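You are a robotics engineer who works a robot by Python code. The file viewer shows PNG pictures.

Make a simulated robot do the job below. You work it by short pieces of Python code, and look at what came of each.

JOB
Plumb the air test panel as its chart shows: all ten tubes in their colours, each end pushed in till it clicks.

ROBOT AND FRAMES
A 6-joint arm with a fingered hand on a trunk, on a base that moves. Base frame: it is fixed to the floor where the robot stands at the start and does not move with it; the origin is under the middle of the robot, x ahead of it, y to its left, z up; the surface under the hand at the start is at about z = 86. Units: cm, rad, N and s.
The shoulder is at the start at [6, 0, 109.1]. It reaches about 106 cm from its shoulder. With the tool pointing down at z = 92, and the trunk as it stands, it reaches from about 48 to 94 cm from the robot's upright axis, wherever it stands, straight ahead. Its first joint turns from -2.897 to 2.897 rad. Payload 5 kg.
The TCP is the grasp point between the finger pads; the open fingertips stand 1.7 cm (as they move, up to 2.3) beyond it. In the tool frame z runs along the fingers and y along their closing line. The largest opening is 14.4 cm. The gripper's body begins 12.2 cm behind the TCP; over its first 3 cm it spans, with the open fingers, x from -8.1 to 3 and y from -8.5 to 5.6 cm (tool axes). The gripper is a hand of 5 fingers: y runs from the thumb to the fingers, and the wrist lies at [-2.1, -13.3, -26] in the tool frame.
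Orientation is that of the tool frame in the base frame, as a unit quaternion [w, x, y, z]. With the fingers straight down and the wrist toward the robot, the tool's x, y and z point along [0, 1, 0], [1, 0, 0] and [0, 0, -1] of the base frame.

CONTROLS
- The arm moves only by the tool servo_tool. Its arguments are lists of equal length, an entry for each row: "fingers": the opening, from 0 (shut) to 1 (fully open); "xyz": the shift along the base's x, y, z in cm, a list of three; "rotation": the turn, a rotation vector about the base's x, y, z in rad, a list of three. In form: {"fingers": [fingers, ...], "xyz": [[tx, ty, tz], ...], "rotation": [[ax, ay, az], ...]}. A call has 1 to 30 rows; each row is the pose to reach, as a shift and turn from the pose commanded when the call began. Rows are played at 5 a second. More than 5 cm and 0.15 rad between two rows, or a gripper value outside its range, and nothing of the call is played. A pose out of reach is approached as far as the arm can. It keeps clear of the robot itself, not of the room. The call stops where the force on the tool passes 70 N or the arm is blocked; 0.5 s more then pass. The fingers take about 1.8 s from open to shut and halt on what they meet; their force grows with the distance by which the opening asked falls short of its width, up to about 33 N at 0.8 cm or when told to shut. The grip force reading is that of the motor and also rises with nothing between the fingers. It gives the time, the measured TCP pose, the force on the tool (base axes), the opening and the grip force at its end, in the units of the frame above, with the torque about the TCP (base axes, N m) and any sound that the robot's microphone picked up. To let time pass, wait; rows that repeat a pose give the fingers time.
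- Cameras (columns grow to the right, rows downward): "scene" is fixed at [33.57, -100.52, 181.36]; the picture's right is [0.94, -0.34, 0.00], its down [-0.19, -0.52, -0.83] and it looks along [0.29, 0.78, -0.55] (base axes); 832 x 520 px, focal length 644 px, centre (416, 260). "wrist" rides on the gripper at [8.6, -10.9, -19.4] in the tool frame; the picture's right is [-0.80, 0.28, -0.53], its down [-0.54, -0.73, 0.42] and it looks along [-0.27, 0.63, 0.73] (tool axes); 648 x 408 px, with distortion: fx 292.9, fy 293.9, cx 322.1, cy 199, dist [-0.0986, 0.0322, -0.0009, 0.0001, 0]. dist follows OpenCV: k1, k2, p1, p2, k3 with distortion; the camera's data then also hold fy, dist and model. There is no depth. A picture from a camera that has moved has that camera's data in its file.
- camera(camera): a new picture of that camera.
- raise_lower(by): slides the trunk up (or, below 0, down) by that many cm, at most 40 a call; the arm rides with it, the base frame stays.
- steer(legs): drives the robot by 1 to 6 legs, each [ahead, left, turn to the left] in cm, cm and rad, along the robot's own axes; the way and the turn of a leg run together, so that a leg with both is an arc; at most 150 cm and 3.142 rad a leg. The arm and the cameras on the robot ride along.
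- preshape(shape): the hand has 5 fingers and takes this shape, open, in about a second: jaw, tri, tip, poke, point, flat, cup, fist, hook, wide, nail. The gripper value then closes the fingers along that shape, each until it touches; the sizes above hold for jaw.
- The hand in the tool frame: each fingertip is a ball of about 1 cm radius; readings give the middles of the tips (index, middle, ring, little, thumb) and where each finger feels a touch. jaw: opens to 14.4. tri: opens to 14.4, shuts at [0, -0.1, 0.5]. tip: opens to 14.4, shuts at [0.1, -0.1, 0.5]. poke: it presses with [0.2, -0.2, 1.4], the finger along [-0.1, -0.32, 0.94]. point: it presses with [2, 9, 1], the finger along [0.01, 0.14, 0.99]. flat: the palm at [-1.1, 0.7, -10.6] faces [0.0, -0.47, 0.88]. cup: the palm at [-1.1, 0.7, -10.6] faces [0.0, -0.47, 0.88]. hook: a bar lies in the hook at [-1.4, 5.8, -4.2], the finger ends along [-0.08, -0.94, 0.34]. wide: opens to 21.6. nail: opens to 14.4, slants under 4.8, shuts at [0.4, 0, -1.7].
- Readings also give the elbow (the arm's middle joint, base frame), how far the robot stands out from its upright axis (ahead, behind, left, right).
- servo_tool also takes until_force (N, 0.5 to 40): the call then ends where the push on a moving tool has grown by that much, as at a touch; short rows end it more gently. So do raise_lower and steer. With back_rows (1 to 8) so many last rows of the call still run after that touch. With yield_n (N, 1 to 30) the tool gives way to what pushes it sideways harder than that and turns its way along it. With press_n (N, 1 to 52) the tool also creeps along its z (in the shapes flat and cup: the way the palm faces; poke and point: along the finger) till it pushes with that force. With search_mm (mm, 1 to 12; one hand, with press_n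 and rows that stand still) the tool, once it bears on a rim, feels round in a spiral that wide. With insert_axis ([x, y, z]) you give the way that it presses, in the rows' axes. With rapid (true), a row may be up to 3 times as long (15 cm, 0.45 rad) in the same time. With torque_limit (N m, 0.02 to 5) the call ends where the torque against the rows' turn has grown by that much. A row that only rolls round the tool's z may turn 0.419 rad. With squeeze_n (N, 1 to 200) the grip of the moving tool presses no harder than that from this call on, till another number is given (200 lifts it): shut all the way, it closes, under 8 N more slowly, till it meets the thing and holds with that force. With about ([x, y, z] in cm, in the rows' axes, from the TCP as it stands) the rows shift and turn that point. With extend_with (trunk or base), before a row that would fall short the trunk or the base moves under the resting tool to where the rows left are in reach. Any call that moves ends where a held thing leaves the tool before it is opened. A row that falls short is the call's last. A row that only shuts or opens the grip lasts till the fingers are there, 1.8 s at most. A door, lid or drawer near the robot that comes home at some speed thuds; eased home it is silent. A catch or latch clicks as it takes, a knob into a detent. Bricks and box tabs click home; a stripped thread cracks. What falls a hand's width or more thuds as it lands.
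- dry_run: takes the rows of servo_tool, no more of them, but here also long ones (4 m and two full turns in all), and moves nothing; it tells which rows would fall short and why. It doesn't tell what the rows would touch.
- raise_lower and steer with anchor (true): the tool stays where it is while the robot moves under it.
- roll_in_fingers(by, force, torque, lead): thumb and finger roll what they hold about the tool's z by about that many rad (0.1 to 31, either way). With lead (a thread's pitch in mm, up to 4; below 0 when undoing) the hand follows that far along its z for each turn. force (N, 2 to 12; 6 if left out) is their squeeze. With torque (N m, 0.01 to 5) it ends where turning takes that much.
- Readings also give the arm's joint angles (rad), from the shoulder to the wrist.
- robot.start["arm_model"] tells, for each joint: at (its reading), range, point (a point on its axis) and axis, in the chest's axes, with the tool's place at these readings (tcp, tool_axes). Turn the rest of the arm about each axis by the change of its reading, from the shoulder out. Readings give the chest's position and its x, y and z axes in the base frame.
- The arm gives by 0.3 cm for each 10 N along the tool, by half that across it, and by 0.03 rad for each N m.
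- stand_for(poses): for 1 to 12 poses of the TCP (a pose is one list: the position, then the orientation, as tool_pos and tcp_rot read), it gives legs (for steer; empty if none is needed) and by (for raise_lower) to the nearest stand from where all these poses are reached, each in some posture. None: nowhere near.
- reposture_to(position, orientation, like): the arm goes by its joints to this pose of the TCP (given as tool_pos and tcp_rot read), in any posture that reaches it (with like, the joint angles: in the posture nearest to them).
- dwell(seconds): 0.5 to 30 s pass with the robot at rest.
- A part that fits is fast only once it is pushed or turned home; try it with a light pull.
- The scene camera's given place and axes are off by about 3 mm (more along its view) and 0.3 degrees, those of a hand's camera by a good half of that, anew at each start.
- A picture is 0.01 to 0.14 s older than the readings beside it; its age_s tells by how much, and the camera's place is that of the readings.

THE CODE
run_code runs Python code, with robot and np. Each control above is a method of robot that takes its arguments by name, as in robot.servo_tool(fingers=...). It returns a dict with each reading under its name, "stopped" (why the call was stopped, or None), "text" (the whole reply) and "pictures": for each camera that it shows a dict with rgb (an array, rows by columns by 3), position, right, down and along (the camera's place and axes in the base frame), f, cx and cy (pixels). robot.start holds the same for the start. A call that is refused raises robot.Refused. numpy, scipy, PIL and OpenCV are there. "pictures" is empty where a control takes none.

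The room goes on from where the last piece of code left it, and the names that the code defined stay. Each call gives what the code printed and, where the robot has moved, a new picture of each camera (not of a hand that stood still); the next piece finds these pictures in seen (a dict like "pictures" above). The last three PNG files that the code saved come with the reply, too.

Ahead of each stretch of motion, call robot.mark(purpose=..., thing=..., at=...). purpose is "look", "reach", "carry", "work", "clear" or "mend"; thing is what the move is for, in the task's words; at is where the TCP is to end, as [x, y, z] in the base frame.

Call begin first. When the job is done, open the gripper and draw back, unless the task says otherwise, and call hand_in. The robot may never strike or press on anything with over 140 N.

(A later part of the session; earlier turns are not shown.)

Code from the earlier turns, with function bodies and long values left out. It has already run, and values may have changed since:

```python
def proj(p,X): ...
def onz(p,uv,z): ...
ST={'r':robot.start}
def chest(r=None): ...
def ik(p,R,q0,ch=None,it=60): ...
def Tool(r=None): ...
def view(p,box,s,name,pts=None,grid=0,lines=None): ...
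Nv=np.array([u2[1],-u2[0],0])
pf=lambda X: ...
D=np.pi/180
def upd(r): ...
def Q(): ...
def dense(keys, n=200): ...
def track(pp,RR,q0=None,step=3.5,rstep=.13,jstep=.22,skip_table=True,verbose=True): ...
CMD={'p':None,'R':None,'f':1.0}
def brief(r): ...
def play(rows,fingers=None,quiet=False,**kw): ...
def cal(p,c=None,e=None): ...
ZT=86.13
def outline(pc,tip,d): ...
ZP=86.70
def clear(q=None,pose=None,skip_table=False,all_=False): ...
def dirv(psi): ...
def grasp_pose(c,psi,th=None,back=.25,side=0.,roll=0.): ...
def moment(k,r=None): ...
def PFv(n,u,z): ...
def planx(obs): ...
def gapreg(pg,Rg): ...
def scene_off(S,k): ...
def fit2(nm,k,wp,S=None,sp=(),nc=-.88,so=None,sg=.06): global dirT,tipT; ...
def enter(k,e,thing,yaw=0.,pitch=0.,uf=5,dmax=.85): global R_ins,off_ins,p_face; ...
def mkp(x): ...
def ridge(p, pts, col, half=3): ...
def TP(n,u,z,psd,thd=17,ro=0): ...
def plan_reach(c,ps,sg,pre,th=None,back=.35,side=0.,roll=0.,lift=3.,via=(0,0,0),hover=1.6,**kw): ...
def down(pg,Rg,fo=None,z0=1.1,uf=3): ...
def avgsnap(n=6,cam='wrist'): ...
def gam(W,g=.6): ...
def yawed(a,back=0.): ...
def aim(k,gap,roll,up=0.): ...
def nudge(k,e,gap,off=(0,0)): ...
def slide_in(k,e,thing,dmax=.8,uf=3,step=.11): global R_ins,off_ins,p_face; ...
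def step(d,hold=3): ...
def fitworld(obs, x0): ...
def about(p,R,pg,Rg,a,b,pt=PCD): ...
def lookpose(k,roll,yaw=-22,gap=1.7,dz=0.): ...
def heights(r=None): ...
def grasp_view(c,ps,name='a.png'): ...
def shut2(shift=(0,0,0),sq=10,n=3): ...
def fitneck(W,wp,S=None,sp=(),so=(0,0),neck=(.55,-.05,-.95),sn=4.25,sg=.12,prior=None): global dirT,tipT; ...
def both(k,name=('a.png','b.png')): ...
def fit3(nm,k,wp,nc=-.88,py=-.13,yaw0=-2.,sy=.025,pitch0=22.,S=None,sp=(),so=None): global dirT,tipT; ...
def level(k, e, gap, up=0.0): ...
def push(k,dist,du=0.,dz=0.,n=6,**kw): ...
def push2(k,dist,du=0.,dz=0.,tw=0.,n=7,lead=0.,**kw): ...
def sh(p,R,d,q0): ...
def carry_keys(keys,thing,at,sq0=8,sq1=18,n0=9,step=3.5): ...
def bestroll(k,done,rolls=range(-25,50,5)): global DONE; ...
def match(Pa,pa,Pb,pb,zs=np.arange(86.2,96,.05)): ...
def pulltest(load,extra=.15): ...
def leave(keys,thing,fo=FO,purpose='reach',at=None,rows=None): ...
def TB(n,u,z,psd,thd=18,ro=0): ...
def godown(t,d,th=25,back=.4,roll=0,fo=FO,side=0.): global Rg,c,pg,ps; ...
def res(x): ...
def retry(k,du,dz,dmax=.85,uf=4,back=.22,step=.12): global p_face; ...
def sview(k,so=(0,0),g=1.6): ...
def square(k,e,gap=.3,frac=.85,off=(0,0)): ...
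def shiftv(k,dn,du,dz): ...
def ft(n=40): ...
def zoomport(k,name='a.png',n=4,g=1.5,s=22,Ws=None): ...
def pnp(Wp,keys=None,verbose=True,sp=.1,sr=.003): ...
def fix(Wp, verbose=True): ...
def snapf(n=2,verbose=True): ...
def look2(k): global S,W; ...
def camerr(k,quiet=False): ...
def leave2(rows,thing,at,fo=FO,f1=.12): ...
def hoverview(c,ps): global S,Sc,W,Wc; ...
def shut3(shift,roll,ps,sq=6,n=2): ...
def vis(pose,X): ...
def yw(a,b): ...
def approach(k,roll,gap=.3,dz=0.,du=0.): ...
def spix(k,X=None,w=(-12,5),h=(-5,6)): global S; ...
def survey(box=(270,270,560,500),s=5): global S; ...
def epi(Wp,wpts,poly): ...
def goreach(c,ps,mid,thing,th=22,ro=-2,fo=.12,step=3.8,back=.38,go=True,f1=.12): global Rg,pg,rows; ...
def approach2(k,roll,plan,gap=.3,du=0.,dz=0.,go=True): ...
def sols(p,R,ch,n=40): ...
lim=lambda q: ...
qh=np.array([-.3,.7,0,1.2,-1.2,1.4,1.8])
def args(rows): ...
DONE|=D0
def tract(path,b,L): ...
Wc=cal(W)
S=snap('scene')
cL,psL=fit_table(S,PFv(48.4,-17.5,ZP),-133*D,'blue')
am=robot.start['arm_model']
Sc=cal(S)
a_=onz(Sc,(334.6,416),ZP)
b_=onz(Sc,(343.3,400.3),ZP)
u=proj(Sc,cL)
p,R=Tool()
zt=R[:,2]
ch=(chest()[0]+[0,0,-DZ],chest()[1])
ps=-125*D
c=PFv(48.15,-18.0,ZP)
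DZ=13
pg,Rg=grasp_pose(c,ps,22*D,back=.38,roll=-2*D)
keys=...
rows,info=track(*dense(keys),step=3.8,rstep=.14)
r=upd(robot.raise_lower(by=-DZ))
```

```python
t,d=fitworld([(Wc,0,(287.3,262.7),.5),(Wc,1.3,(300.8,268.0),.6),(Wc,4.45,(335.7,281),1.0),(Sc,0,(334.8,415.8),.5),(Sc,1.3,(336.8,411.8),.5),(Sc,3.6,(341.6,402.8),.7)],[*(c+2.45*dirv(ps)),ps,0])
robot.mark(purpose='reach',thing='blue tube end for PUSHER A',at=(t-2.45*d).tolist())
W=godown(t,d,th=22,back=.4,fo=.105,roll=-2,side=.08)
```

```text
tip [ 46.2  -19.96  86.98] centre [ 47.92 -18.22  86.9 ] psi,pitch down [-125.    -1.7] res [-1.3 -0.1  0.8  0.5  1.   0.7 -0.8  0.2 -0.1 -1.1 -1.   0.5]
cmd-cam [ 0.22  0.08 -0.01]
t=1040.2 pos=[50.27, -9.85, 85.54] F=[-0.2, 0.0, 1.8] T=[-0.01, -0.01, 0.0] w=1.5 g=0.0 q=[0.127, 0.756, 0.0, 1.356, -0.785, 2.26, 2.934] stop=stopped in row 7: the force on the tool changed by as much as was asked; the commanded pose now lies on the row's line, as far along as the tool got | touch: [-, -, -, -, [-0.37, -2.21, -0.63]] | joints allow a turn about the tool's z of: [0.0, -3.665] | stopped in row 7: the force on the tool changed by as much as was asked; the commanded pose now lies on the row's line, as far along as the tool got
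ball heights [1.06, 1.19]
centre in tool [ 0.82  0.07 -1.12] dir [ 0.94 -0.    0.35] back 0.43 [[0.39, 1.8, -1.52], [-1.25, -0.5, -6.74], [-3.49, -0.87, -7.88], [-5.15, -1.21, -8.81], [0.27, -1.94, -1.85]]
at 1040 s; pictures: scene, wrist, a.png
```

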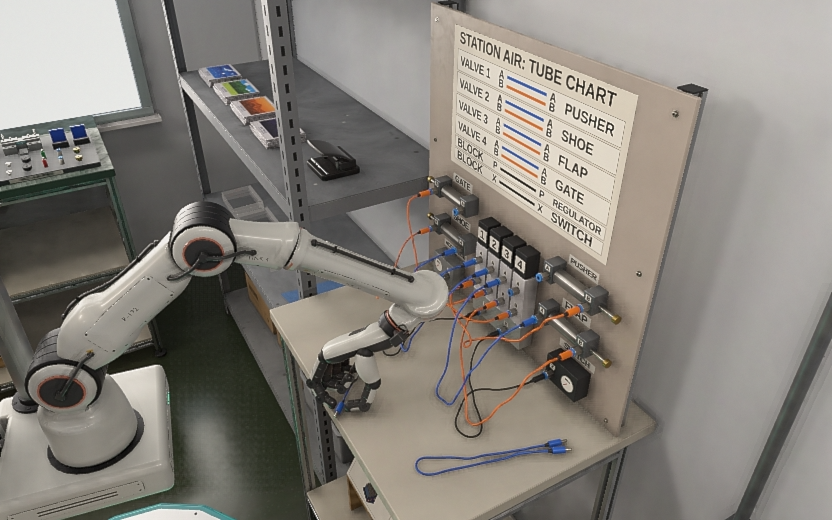

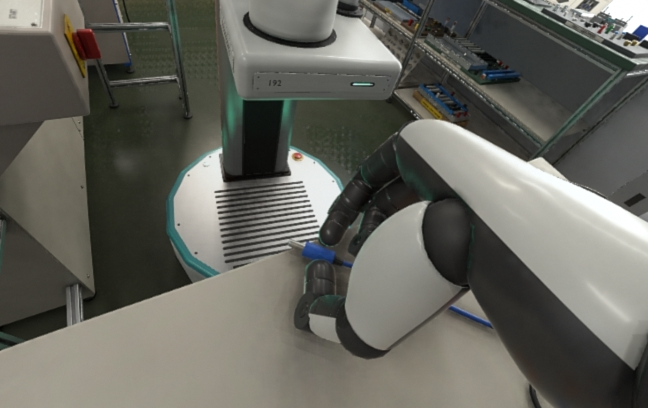

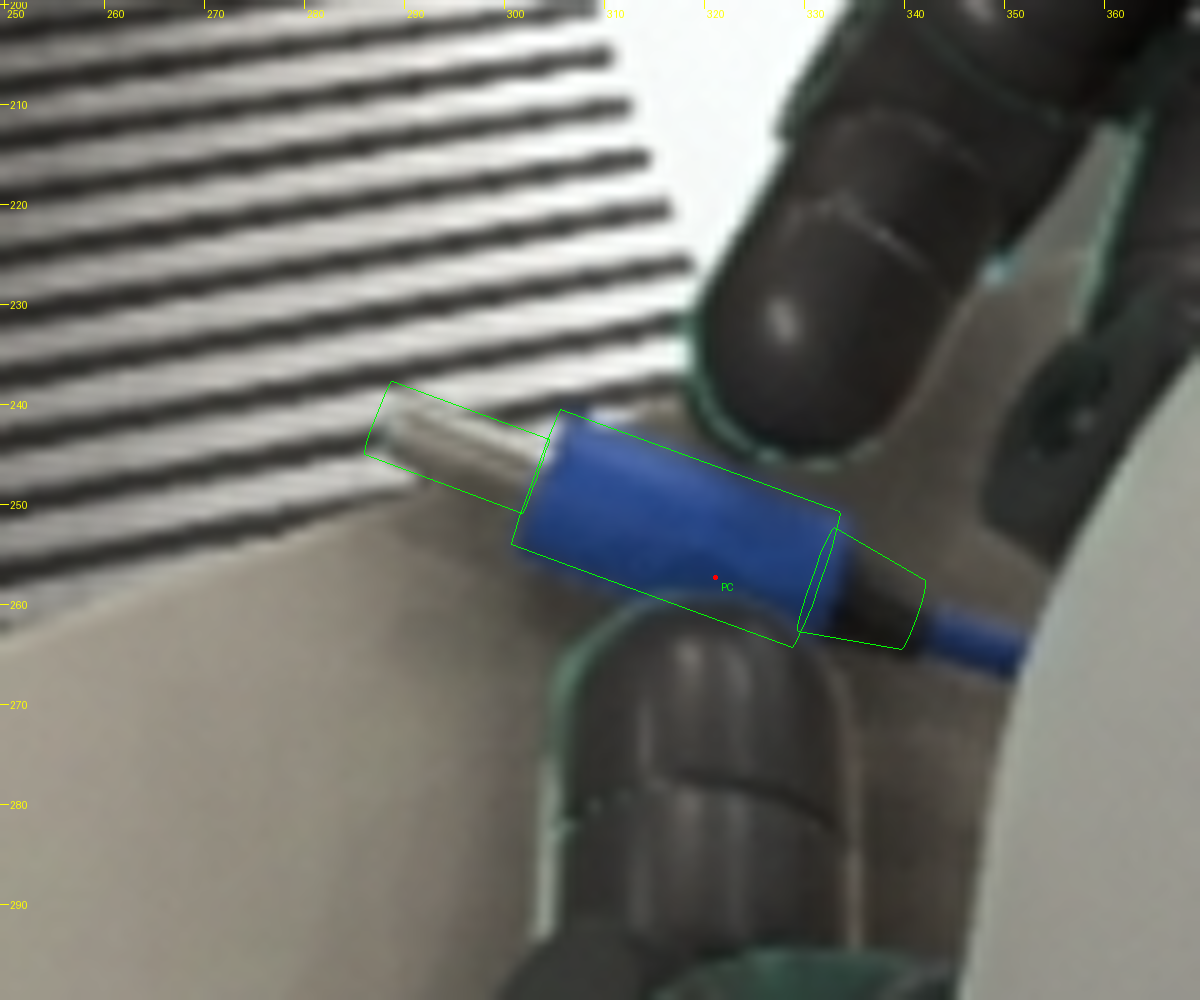

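```python
robot.mark(purpose='work',thing='pinch blue tube end',at=Tool()[0].tolist())
r=shut3(-.02*dirv(ps+np.pi/2)-.12*dirv(ps),0,ps)
W=grasp_view(c,ps)
k='pushA'
tipT=np.array([3.0,-.13,.1]);dirT=np.array([np.cos(21*D),0,np.sin(21*D)])
ST0=ST['r'];ST['r']=dict(ST0);ST['r']['chest position']=(np.array(ST0['chest position'])+[0,0,13]).tolist()
for ro in (-10,-5,0,8,15):
    qf,ef=ik(*aim(k,-1.6,ro),qh);ql,el=ik(*lookpose(k,ro,-22,2.,.5),qh);print(ro,qf.round(2),round(ef,3),clear(qf,skip_table=True,all_=True)[:3],'look',ql[3].round(2),round(el,3),clear(ql,skip_table=True))
ST['r']=ST0
```

```text
t=1041.1 pos=[50.28, -9.65, 85.41] F=[-0.2, 0.0, 0.1] T=[-0.02, 0.0, -0.04] w=0.67 g=4.8 q=[0.126, 0.757, 0.0, 1.354, -0.782, 2.26, 2.936] stop=None | touch: [[0.32, 0.51, -1.31], -, -, -, [0.2, -0.66, -1.37]] | joints allow a turn about the tool's z of: [0.0, -3.665]
[[0.51, 1.23, -1.74], [-1.13, -0.52, -7.02], [-3.52, -0.96, -8.07], [-5.19, -1.09, -9.03], [0.26, -1.54, -1.81]] [1.16, 1.03]
-10 [ 0.01  0.78  0.    1.03 -1.23  1.16  1.57] 0.0 [(2.6, 'parts:idx'), (3.3, 'pushA:idx2'), (4.2, 'panel:cam')] look 0.79 0.0 (2.2, 'panel:cam')
-5 [ 0.04  0.79  0.    0.99 -1.11  1.17  1.48] 0.0 [(2.6, 'parts:idx'), (3.3, 'pushA:idx2'), (4.2, 'panel:cam')] look 0.8 0.0 (2.8, 'panel:cam')
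0 [ 0.06  0.8   0.    0.94 -0.99  1.18  1.39] 0.0 [(2.6, 'parts:idx'), (3.3, 'pushA:idx2'), (4.2, 'panel:cam')] look 0.81 0.0 (3.5, 'panel:cam')
8 [ 0.11  0.83  0.    0.84 -0.82  1.24  1.25] 0.0 [(2.6, 'parts:idx'), (3.3, 'pushA:idx2'), (3.5, 'pushB:pip')] look 0.83 0.0 (4.2, 'pushA:thb')
15 [ 0.15  0.88  0.    0.74 -0.69  1.32  1.13] 0.0 [(2.6, 'parts:idx'), (2.7, 'pushB:pip'), (3.3, 'pushA:idx2')] look 0.84 0.0 (4.2, 'pushA:thb')
at 1041 s; pictures: scene, wrist, a.png
```

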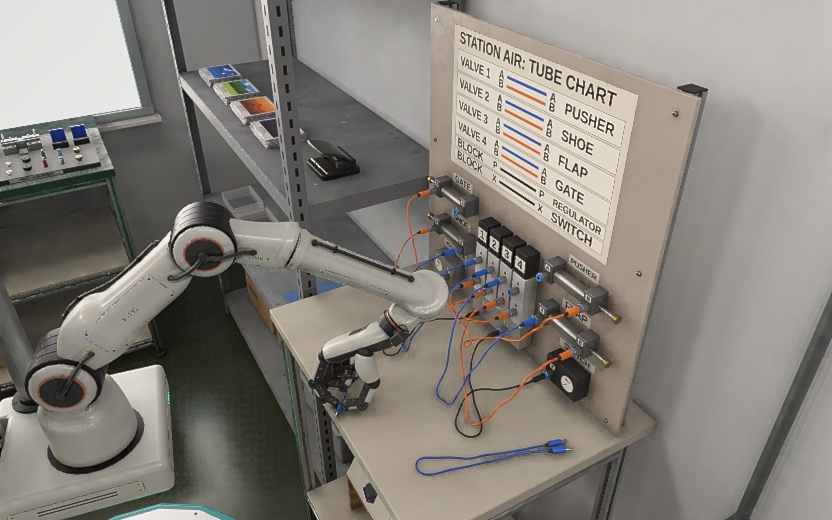

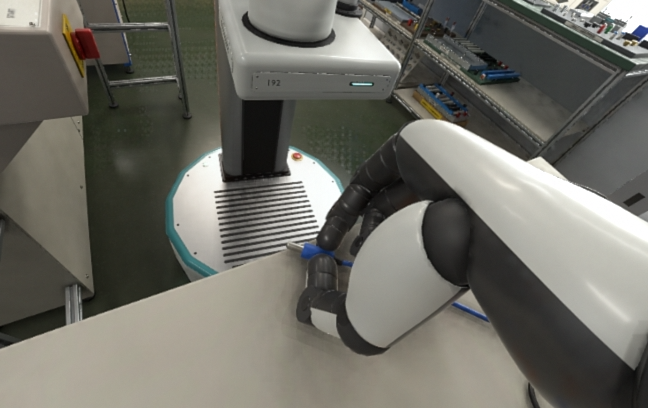

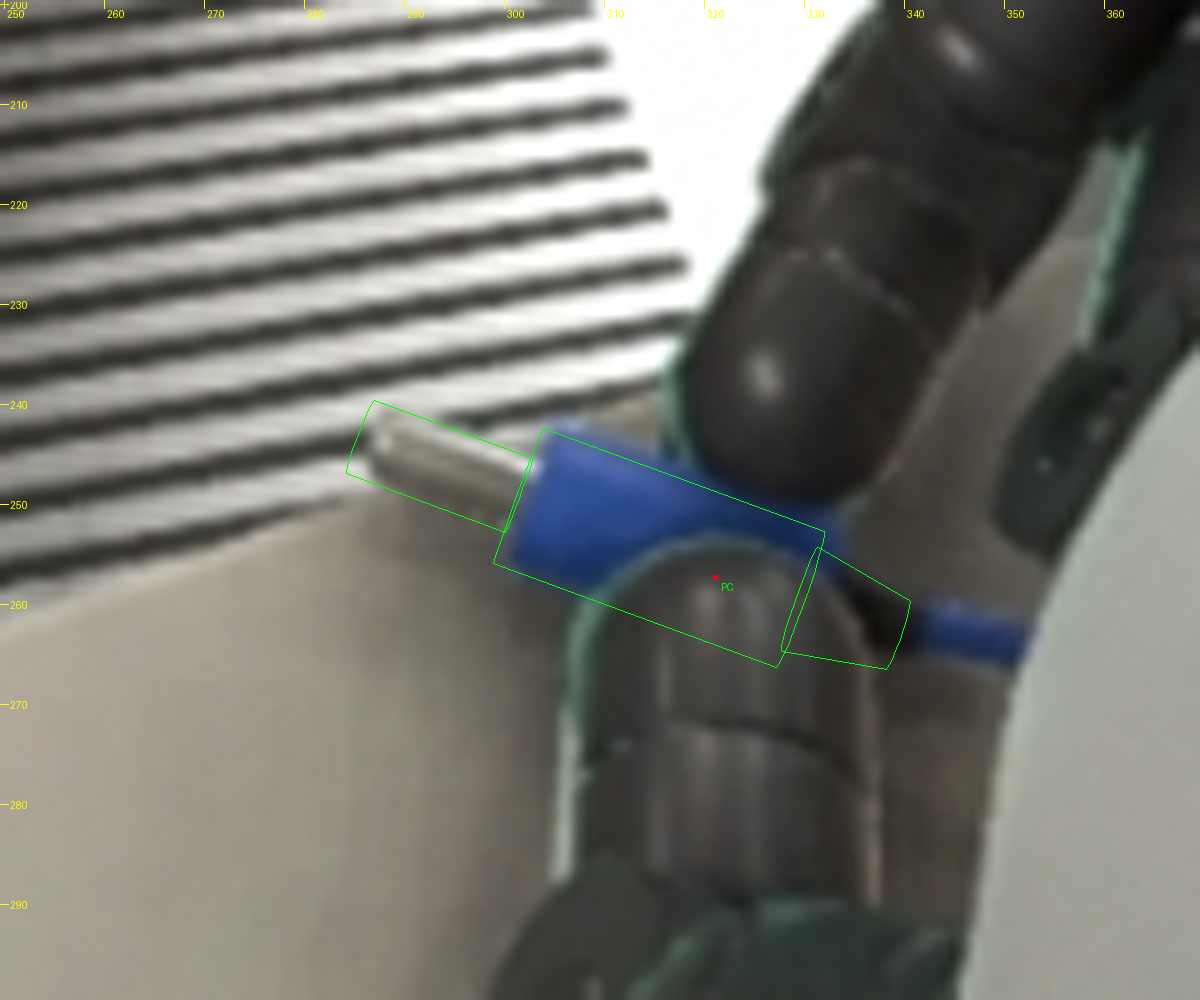

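```python
roll=0
p,R=Tool();pl,Rl=lookpose(k,roll,yaw=-22,gap=2.0,dz=.4)
robot.mark(purpose='carry',thing='blue tube end to PUSHER A',at=pl.tolist())
r=play([(p+[0,0,.5],R),(p+[.1,0,1.4],R),(p+[.4,0,2.6],R),(p+[.6,0,3.2],R)],0.0,squeeze_n=18)
assert r['width']>.1 and not r['stopped']
r=upd(robot.raise_lower(by=13));CMD['p']=None;CMD['R']=None;print(brief(r),chest()[0])
assert r['width']>.1
p,R=Tool()
keys=[(p,R),TP(53,-22,107.5,-92,21,-1),TP(62,-27,112.5,-52,21),TP(72,-29.5,115,-21,21),TP(77.5,-29,114,-13,21),(pl,Rl)]
rows,info=track(*dense(keys),step=3.3)
assert info['ok'] and info['clear'][0]>1
r=play(rows+[rows[-1]],0.0)
look2(k);spix(k)
```

```text
t=1042.6 pos=[51.05, -9.82, 88.72] F=[-0.5, -0.2, 0.2] T=[0.02, 0.0, -0.02] w=0.39 g=8.1 q=[0.126, 0.733, 0.0, 1.311, -0.86, 2.379, 2.857] stop=None | touch: [[0.31, 0.47, -1.17], -, -, -, [0.33, -0.55, -1.16]] | joints allow a turn about the tool's z of: [0.0, -3.665]
t=1044.7 pos=[50.98, -9.76, 101.66] F=[-1.1, 0.4, 0.0] T=[-0.01, -0.02, -0.01] w=0.39 g=8.0 q=[0.126, 0.731, 0.0, 1.309, -0.867, 2.386, 2.852] stop=None | touch: [[0.38, 0.44, -1.22], -, -, -, [0.44, -0.5, -1.12]] [ -1.03  -0.18 115.86]
{'ok': True, 'n': 19, 'lim': 0.15, 'minj6': 1.55, 'clear': (3.5, 'panel:cam'), 'qend': array([-0.  ,  0.87,  0.  ,  0.8 , -1.21,  1.61,  1.56])}
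t=1049.4 pos=[83.85, -15.38, 112.07] F=[0.4, 0.5, -0.7] T=[0.0, 0.0, -0.01] w=0.27 g=7.8 q=[-0.002, 0.866, 0.0, 0.803, -1.203, 1.607, 1.553] stop=None | touch: [[0.27, 0.59, -1.29], -, -, -, [0.3, -0.5, -1.06]] | joints allow a turn about the tool's z of: [0.175, -1.396]
pose-cmd: cam [-0.13 -0.06  0.07] reading [-0.04  0.08  0.19] fixed [-0.04  0.07  0.1 ]
[[0.44, 1.12, -1.58], [-1.18, -0.23, -8.41], [-3.6, -0.62, -9.33], [-5.2, -0.79, -10.04], [0.37, -1.33, -1.74]] so [ 0.11 -0.09]
model tip [529.18 277.9 ] front [522.36 278.45]
    [517 518 519 520 521 522 523 524 525 526 527 528 529 530 531 532 533]
273 [166 165 164 163 163 161 169  68  26  30  31  31  31  30  30  29  28]
274 [165 165 163 164 163 163 168  89  32  27  29  29  29  29  30  29  27]
275 [165 165 164 164 164 162 154  85  32  24  25  26  29  28  26  25  24]
276 [165 166 164 165 166 164 130  55  63  58  73 104 114  74  27  27  33]
277 [166 167 166 167 163 153  72  80 134 136 164 233 243 140  62  77  61]
278 [167 168 164 152 114  82  61 101 234 223 158 133 129 110 115 127 108]
279 [132 113  91  77  76  82  82  77 111 113 112  94 105 116 113 103  95]
280 [ 77  77  77  75  74  75  68  72 144 172 153 118 102 105 102  97  92]
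281 [ 69  66  65  63  62  61  56  58 110 116 113 107 104 100  97  91  86]
282 [ 59  57  56  55  55  55  53  50  73 108 105 103 100  97  92  88  82]
283 [ 54  54  53  53  52  52  51  48  59 107 106 103 100  98  92  87  80]
at 1050 s; pictures: scene, wrist, a.png, b.png, c.png
```

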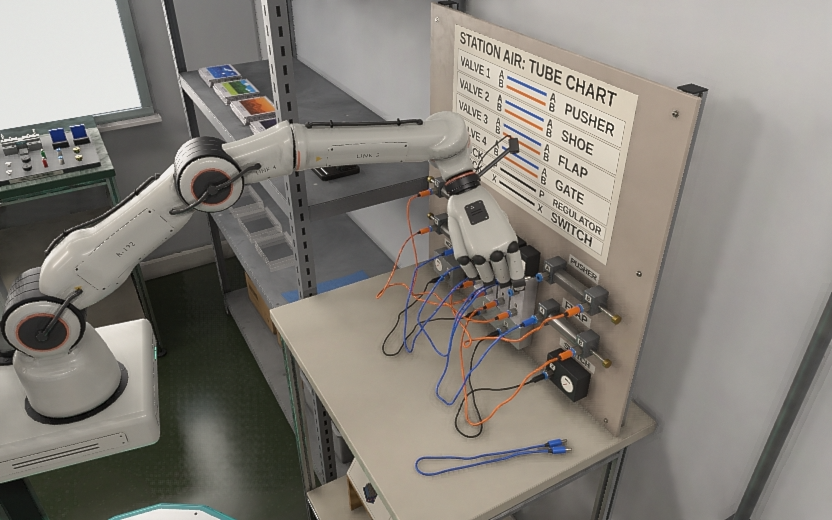

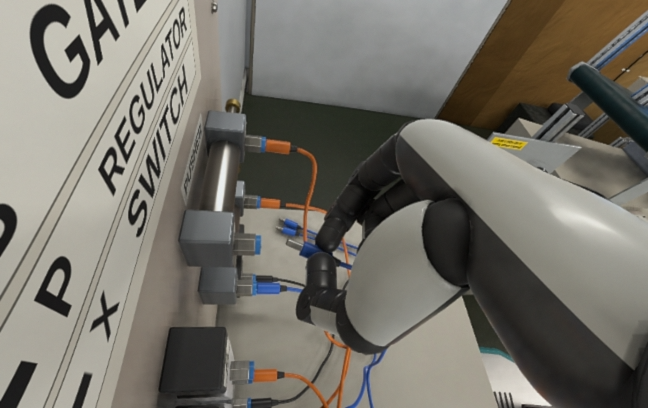

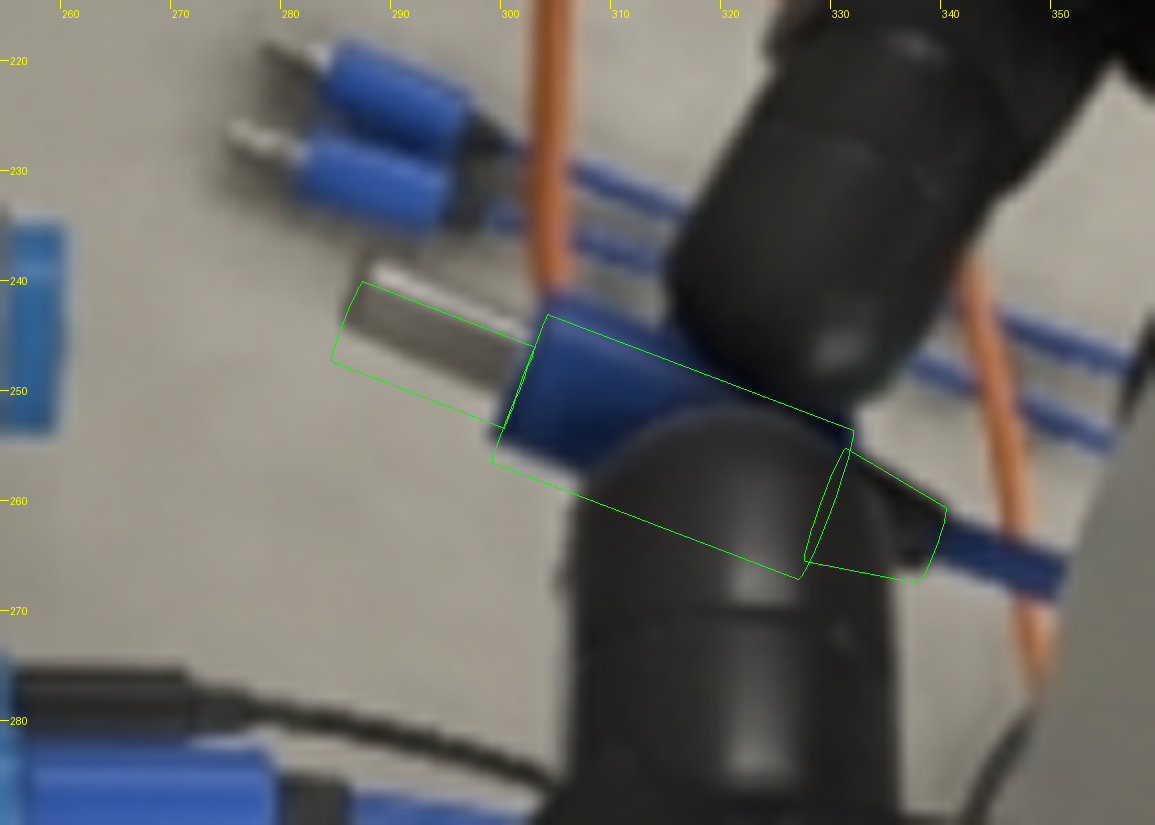

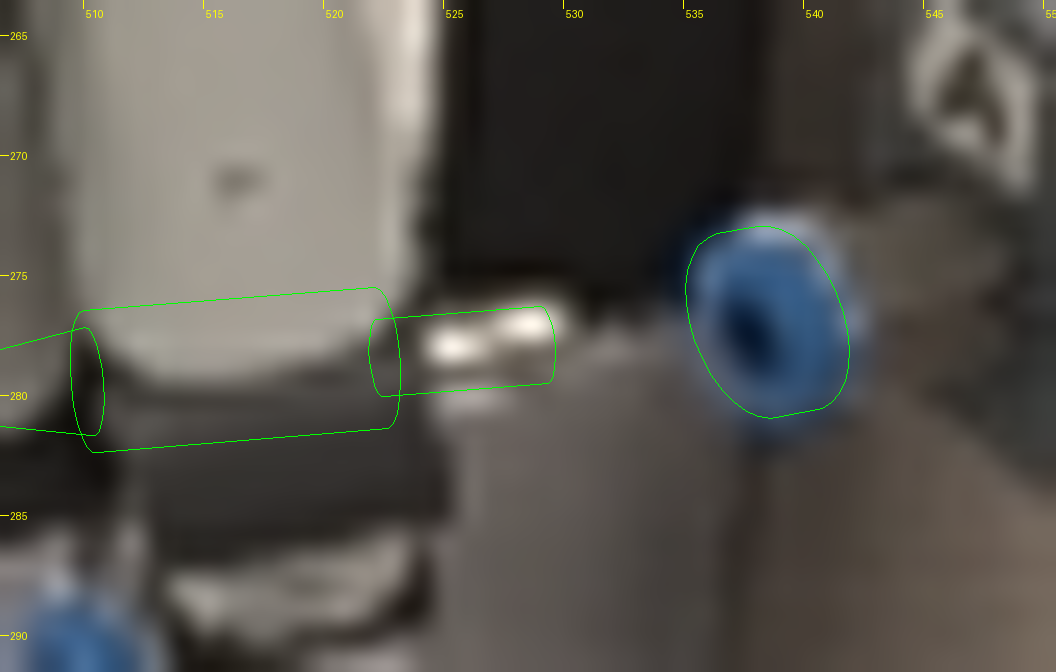

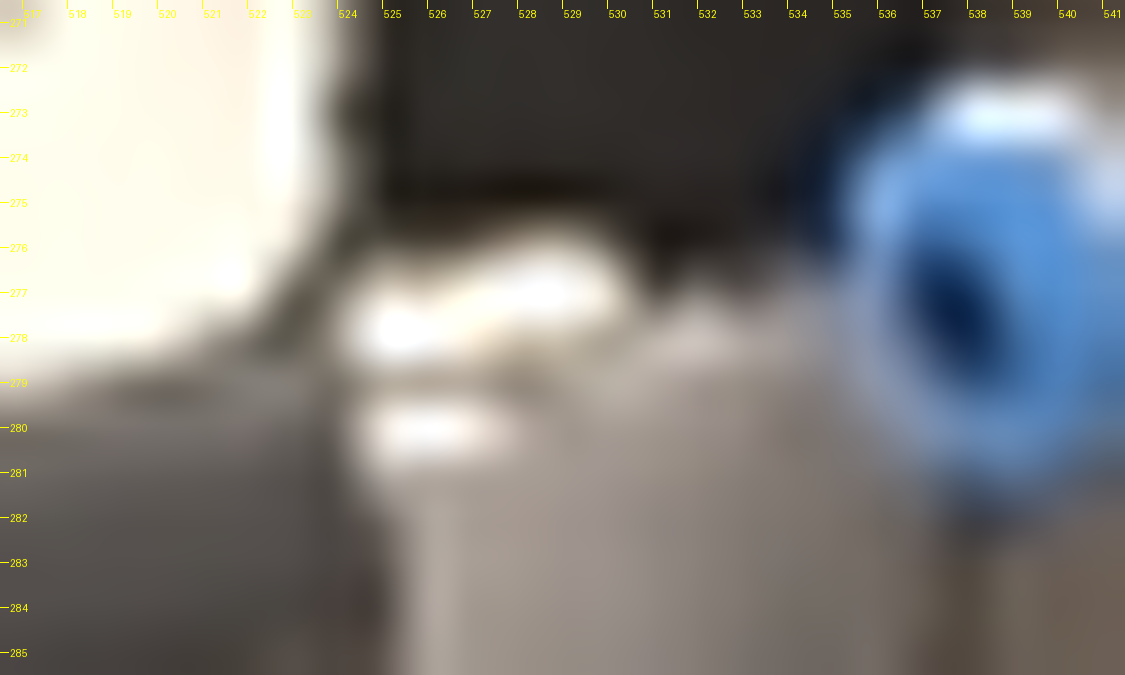

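```python
fit3('a',k,[(0,(286.8,241.4)),(1.3,(301.8,247.8)),(4.4,(339.7,262.8))],sy=.08,S=S,sp=[(0,(529.9,277.25)),(1.3,(523.2,278.1))],py=-.06,nc=-.92,pitch0=20,yaw0=1,so=[.1,-.1])
robot.mark(purpose='carry',thing='blue tube end to PUSHER A',at=aim(k,.3,roll)[0].tolist())
e,W=approach(k,roll,dz=-.05,du=-.03);zoomport(k,'c.png',n=2)
```

```text
tip [ 3.09 -0.02 -0.05] pitch,yaw [19.56  0.54] pinch [ 0.32 -0.04 -1.04] res [-0.8 -0.1  0.8 -0.1 -1.   0.  -0.6  0.4 -1.2 -0.2  0.4  0.4 -1.2 -0.  -0.1]
model px tip [286.5  241.37] front [302.11 247.75] end [339.3 262.8]
tip rel port (n,u,z) [-2.04 -0.04  0.66] dir yaw,pitch [-22.25   1.27]
at full depth [ 0.06  0.82  0.    0.89 -0.99  1.23  1.33] [(2.5, 'parts:idx'), (3.1, 'pushA:idx2'), (3.7, 'panel:cam'), (4.5, 'pushB:pip')]
{'ok': True, 'n': 6, 'lim': 0.77, 'minj6': 1.16, 'clear': (3.5, 'panel:cam'), 'qend': array([ 0.07,  0.74,  0.  ,  1.02, -0.99,  1.17,  1.38])}
t=1051.5 pos=[85.57, -16.14, 111.37] F=[0.1, 0.5, -0.5] T=[0.01, 0.04, -0.01] w=0.22 g=7.9 q=[0.07, 0.742, 0.0, 1.023, -0.986, 1.169, 1.384] stop=None | touch: [[0.28, 0.62, -1.26], -, -, -, [0.26, -0.52, -0.94]] | joints allow a turn about the tool's z of: [0.349, -0.873]
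[[0.53, 1.11, -1.47], [-1.18, -0.23, -8.41], [-3.6, -0.62, -9.33], [-5.34, -0.78, -10.08], [0.37, -1.33, -1.74]]
pose-cmd: cam [ 0.03 -0.01  0.01] reading [0.05 0.06 0.04] fixed [-0.07  0.02  0.02]
tip rel port [-0.36 -0.01 -0.05] yaw,pitch [-0.  -0.2]
px/cm 13.0 image-down per cm u,z [11.9, -6.5]
at 1051 s; pictures: scene, wrist, b.png, a.png, c.png
```

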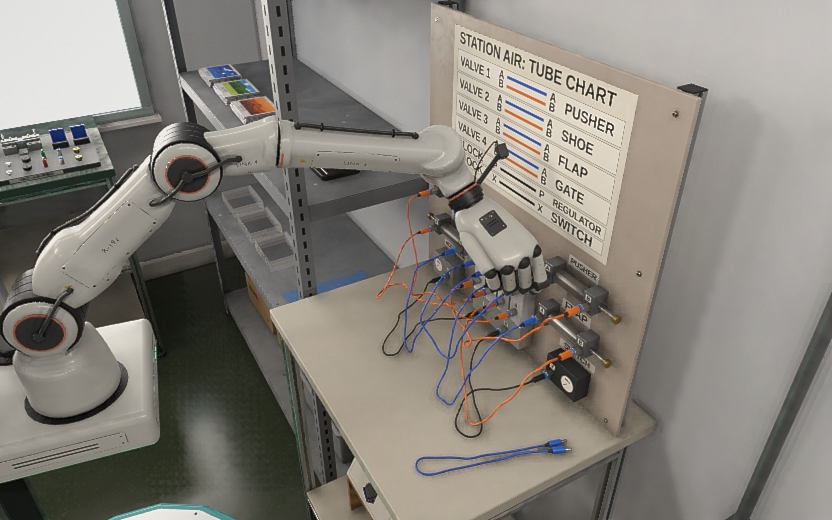

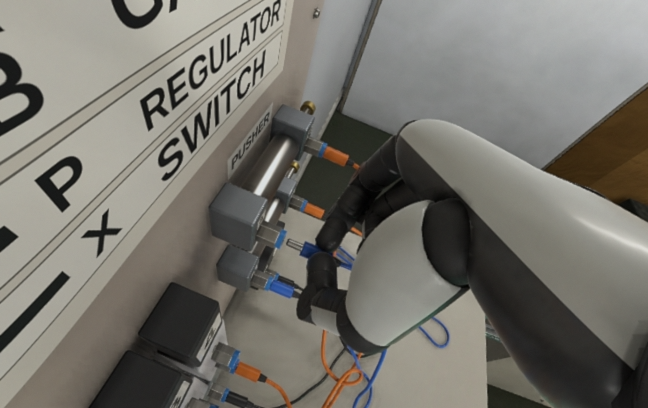

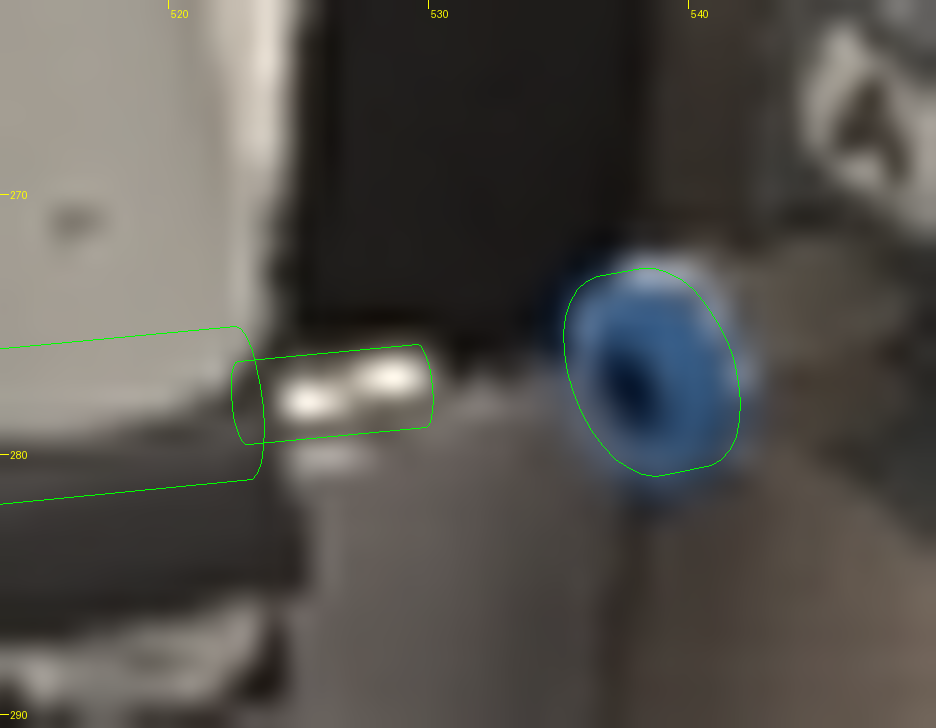

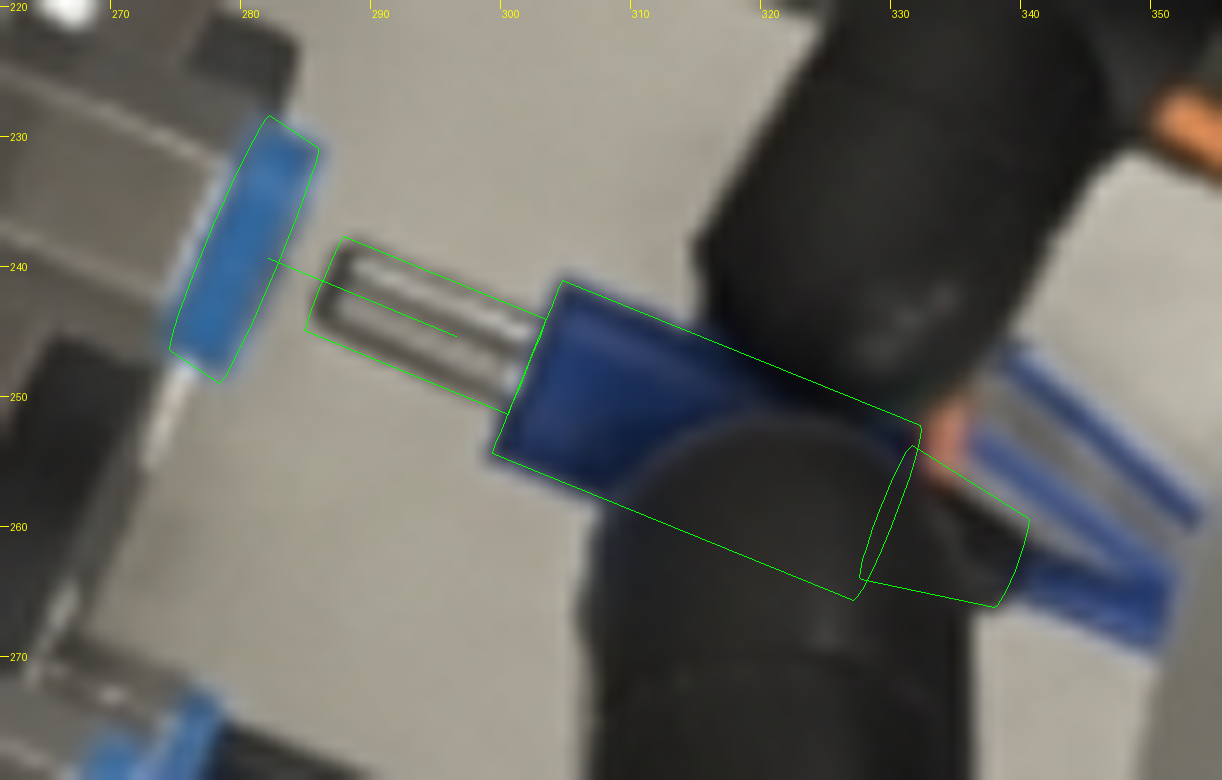

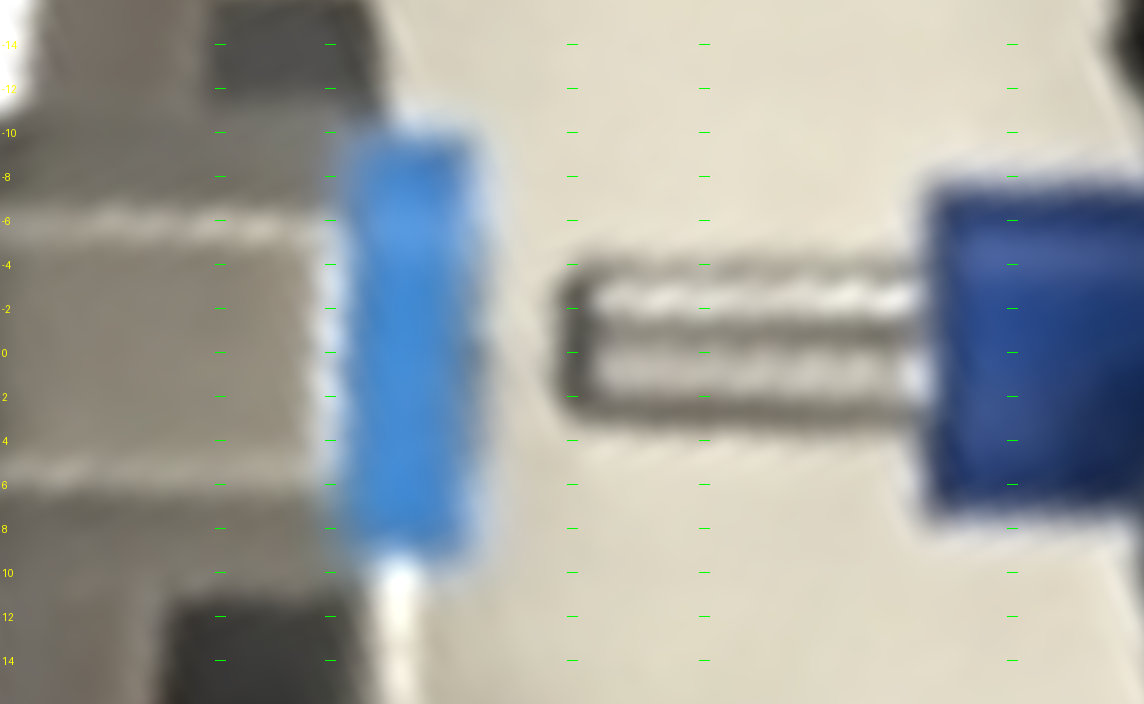

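```python
e=np.array([-.36,-.01,-.02])
r,dep=slide_in(k,e,'push blue tube end into PUSHER A',dmax=.58,uf=3,step=.12)
camerr(k);zoomport(k,'c.png',n=2)
```

```text
depth [ 0.2  -0.1  -0.05] F [-0.2  1.4 -0.3] w 0.24 g 13.4 stop stopped in row 7:  of 7 heard None [[0.44, 0.57, -1.1], None, None, None, [0.34, -0.5, -0.93]]
pose-cmd: cam [ 0.03 -0.04  0.05] reading [0. 0. 0.] fixed [0.01 0.03 0.01]
tip rel port [ 0.32 -0.02 -0.04] yaw,pitch [ 0.1 -0. ]
px/cm 13.0 image-down per cm u,z [11.9, -6.4]
at 1054 s; pictures: scene, wrist, a.png, c.png
```

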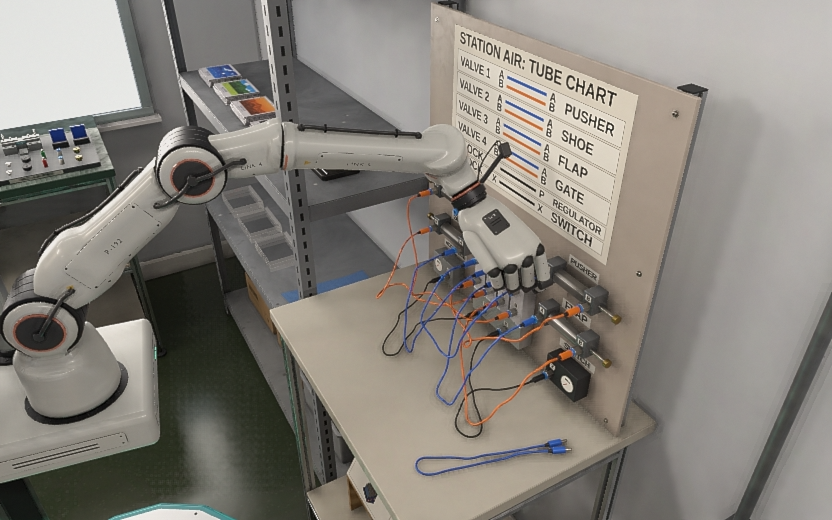

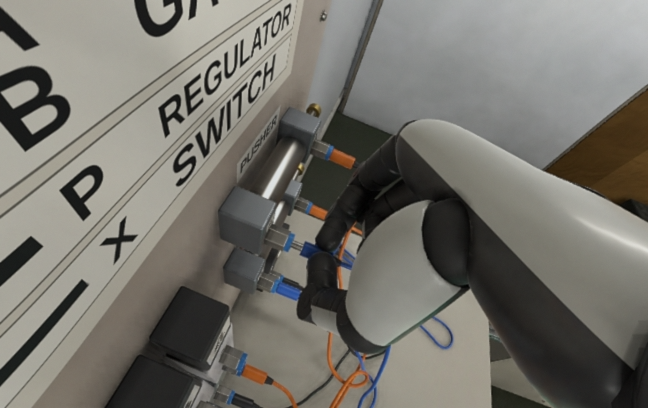

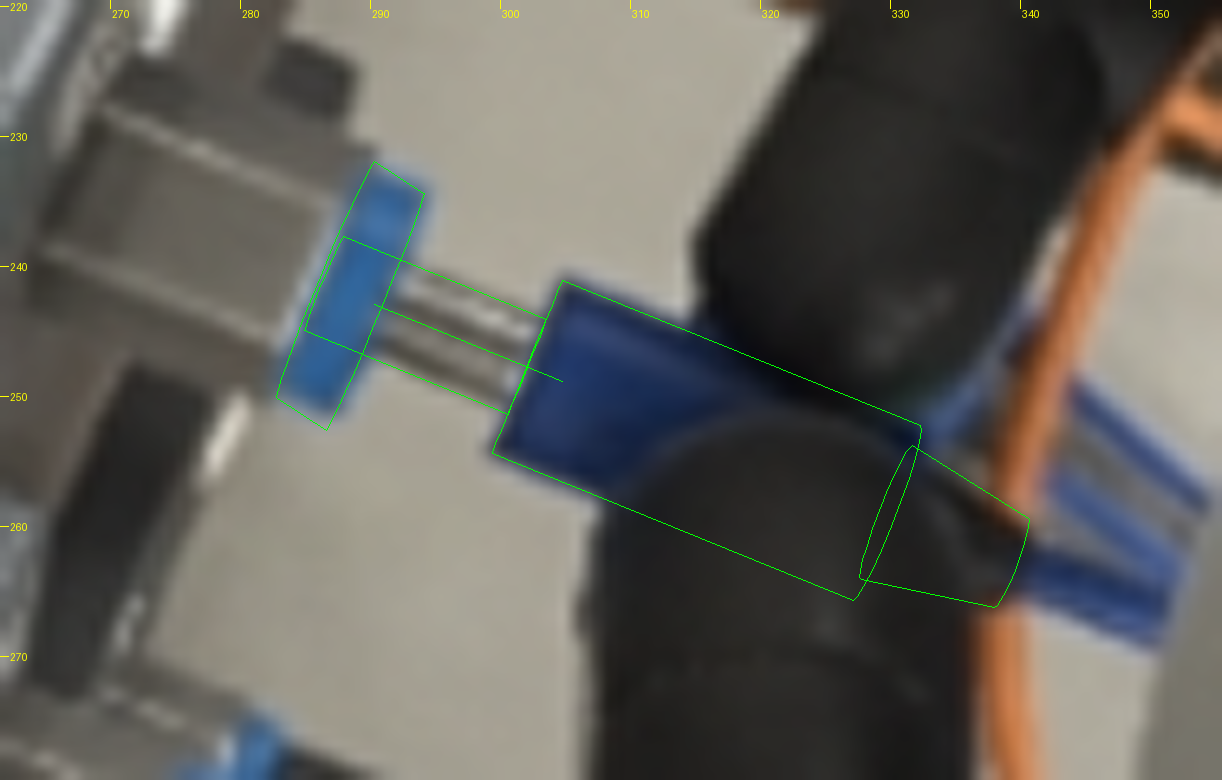

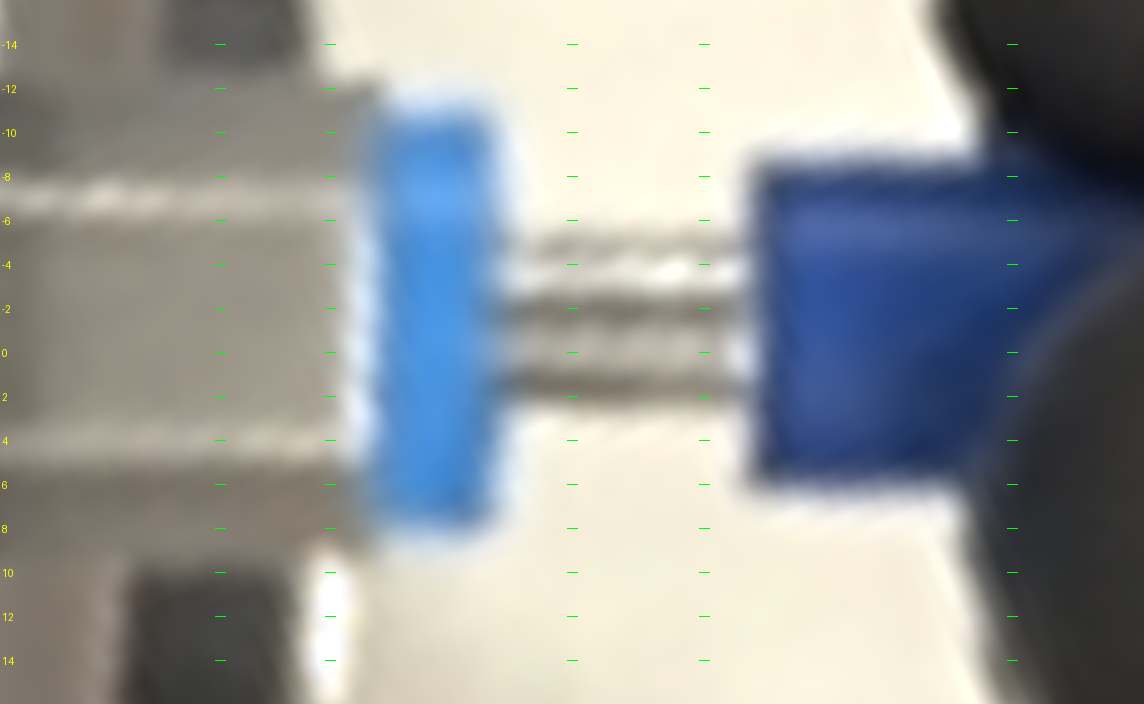

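```python
r,F=push2(k,1.6,du=.02,dz=.18,tw=-2,n=7,squeeze_n=200)
moment(k);e,W=camerr(k)
```

```text
t=1055.3 pos=[87.42, -15.96, 111.44] F=[-16.3, 0.1, -0.4] T=[-0.01, -0.14, 0.01] w=0.15 g=32.8 q=[0.056, 0.841, 0.0, 0.857, -1.009, 1.271, 1.342] stop=None | touch: [[0.26, 0.37, -1.04], -, -, -, [0.27, -0.44, -1.04]] | joints allow a turn about the tool's z of: [0.175, -0.873] | heard: snap
hand depth [ 1.49 -0.14  0.05] F [-16.1   2.8  -0.4] HEARD snap
F [-16.06   2.78  -0.4 ] M at hole (n,u,z) [-0.    0.02 -0.06]
pose-cmd: cam [-0.08  0.06 -0.01] reading [0. 0. 0.] fixed [-0.11  0.08 -0.05]
tip rel port [ 1.5  -0.11  0.  ] yaw,pitch [-1.9 -0.2]
at 1055 s; pictures: scene, wrist, a.png
```

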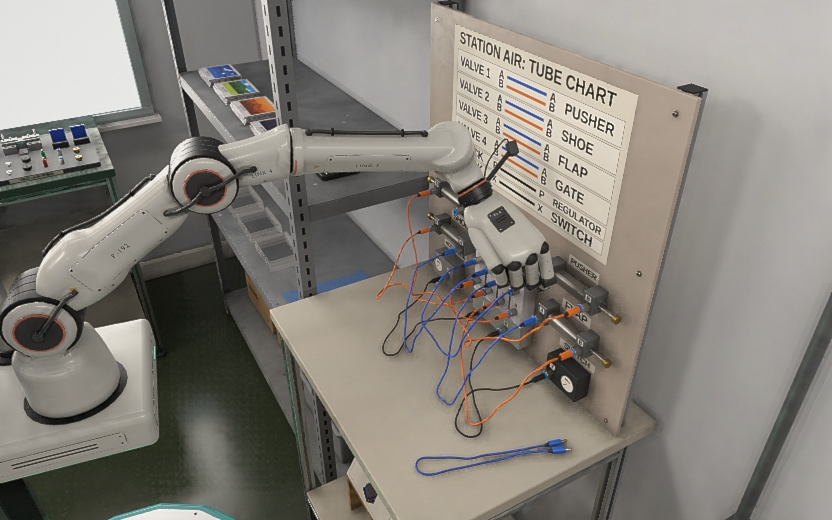

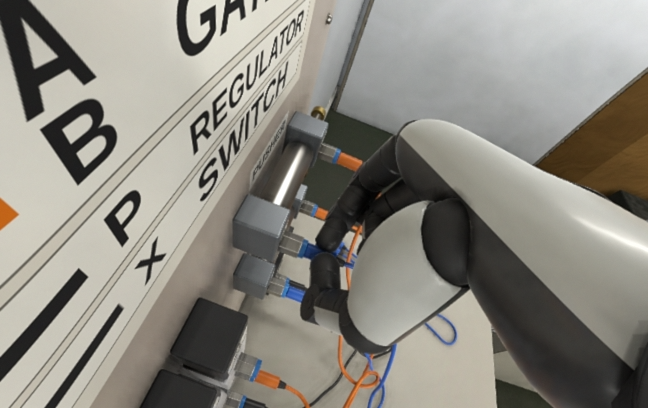

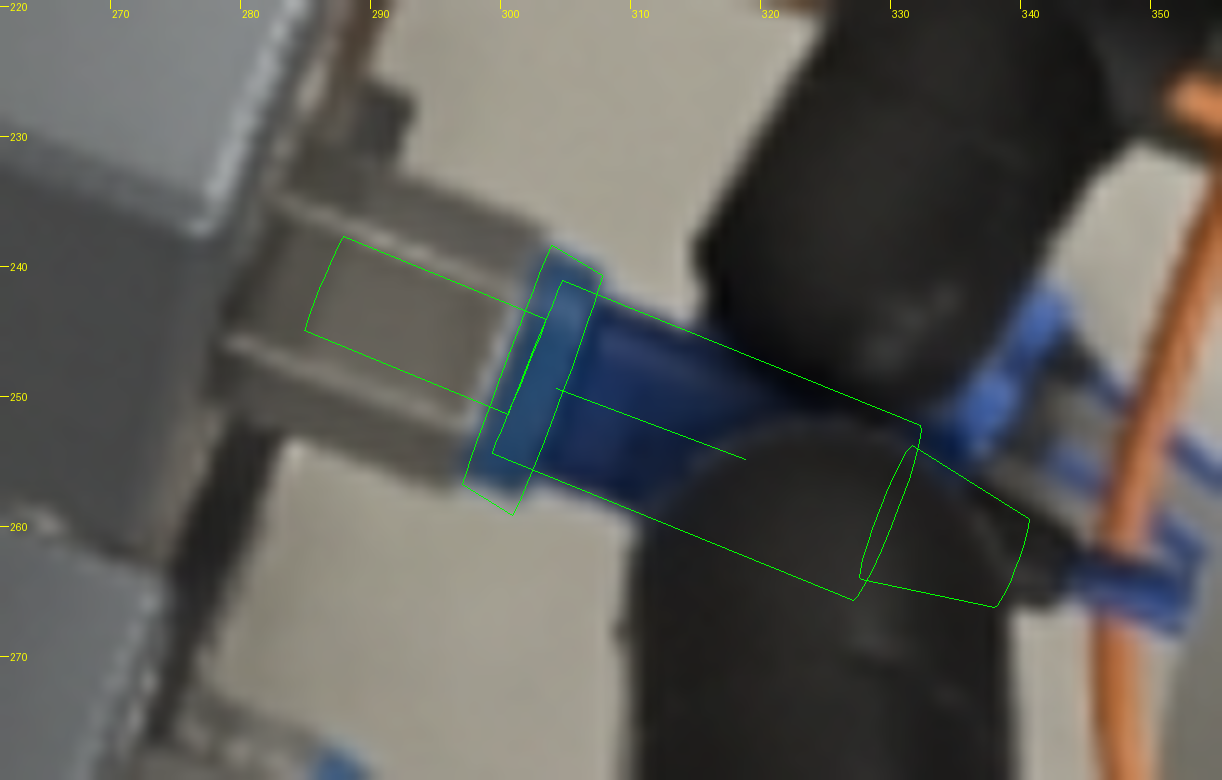

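```python
DONE.add(k);F=pulltest(16.1,extra=.2)
survey(box=(390,340,590,490),s=6)
Sc=cal(S)
for uv in [(416,465),(419,459),(428,457.3),(445,457.3),(465,458),(490,454),(520,449.5),(544,445),(421,472),(430,474),(450,469),(490,460),(525,451),(547,450)]: print(uv,pf(onz(Sc,uv,ZT+.25)).round(1))
```

```text
t=1056.4 pos=[87.13, -15.84, 111.41] F=[7.2, -0.1, -3.0] T=[-0.02, 0.17, 0.02] w=0.09 g=32.7 q=[0.058, 0.81, 0.0, 0.906, -1.009, 1.248, 1.358] stop=None | touch: [[0.58, 0.55, -0.99], -, -, -, [0.5, -0.47, -0.84]] | joints allow a turn about the tool's z of: [0.175, -0.873]
pull F [ 7.1 -1.3 -3. ] None
(416, 465) [ 54.5 -37.6  86.4]
(419, 459) [ 55.6 -36.7  86.4]
(428, 457.3) [ 57.2 -37.2  86.4]
(445, 457.3) [ 59.9 -38.7  86.4]
(465, 458) [ 63.  -40.7  86.4]
(490, 454) [ 67.5 -42.2  86.4]
(520, 449.5) [ 72.9 -44.1  86.4]
(544, 445) [ 77.5 -45.5  86.4]
(421, 472) [ 54.5 -39.4  86.4]
(430, 474) [ 55.7 -40.6  86.4]
(450, 469) [ 59.3 -41.4  86.4]
(490, 460) [ 66.7 -43.3  86.4]
(525, 451) [ 73.5 -44.8  86.4]
(547, 450) [ 77.2 -46.7  86.4]
at 1056 s; pictures: scene, wrist, b.png, c.png
```

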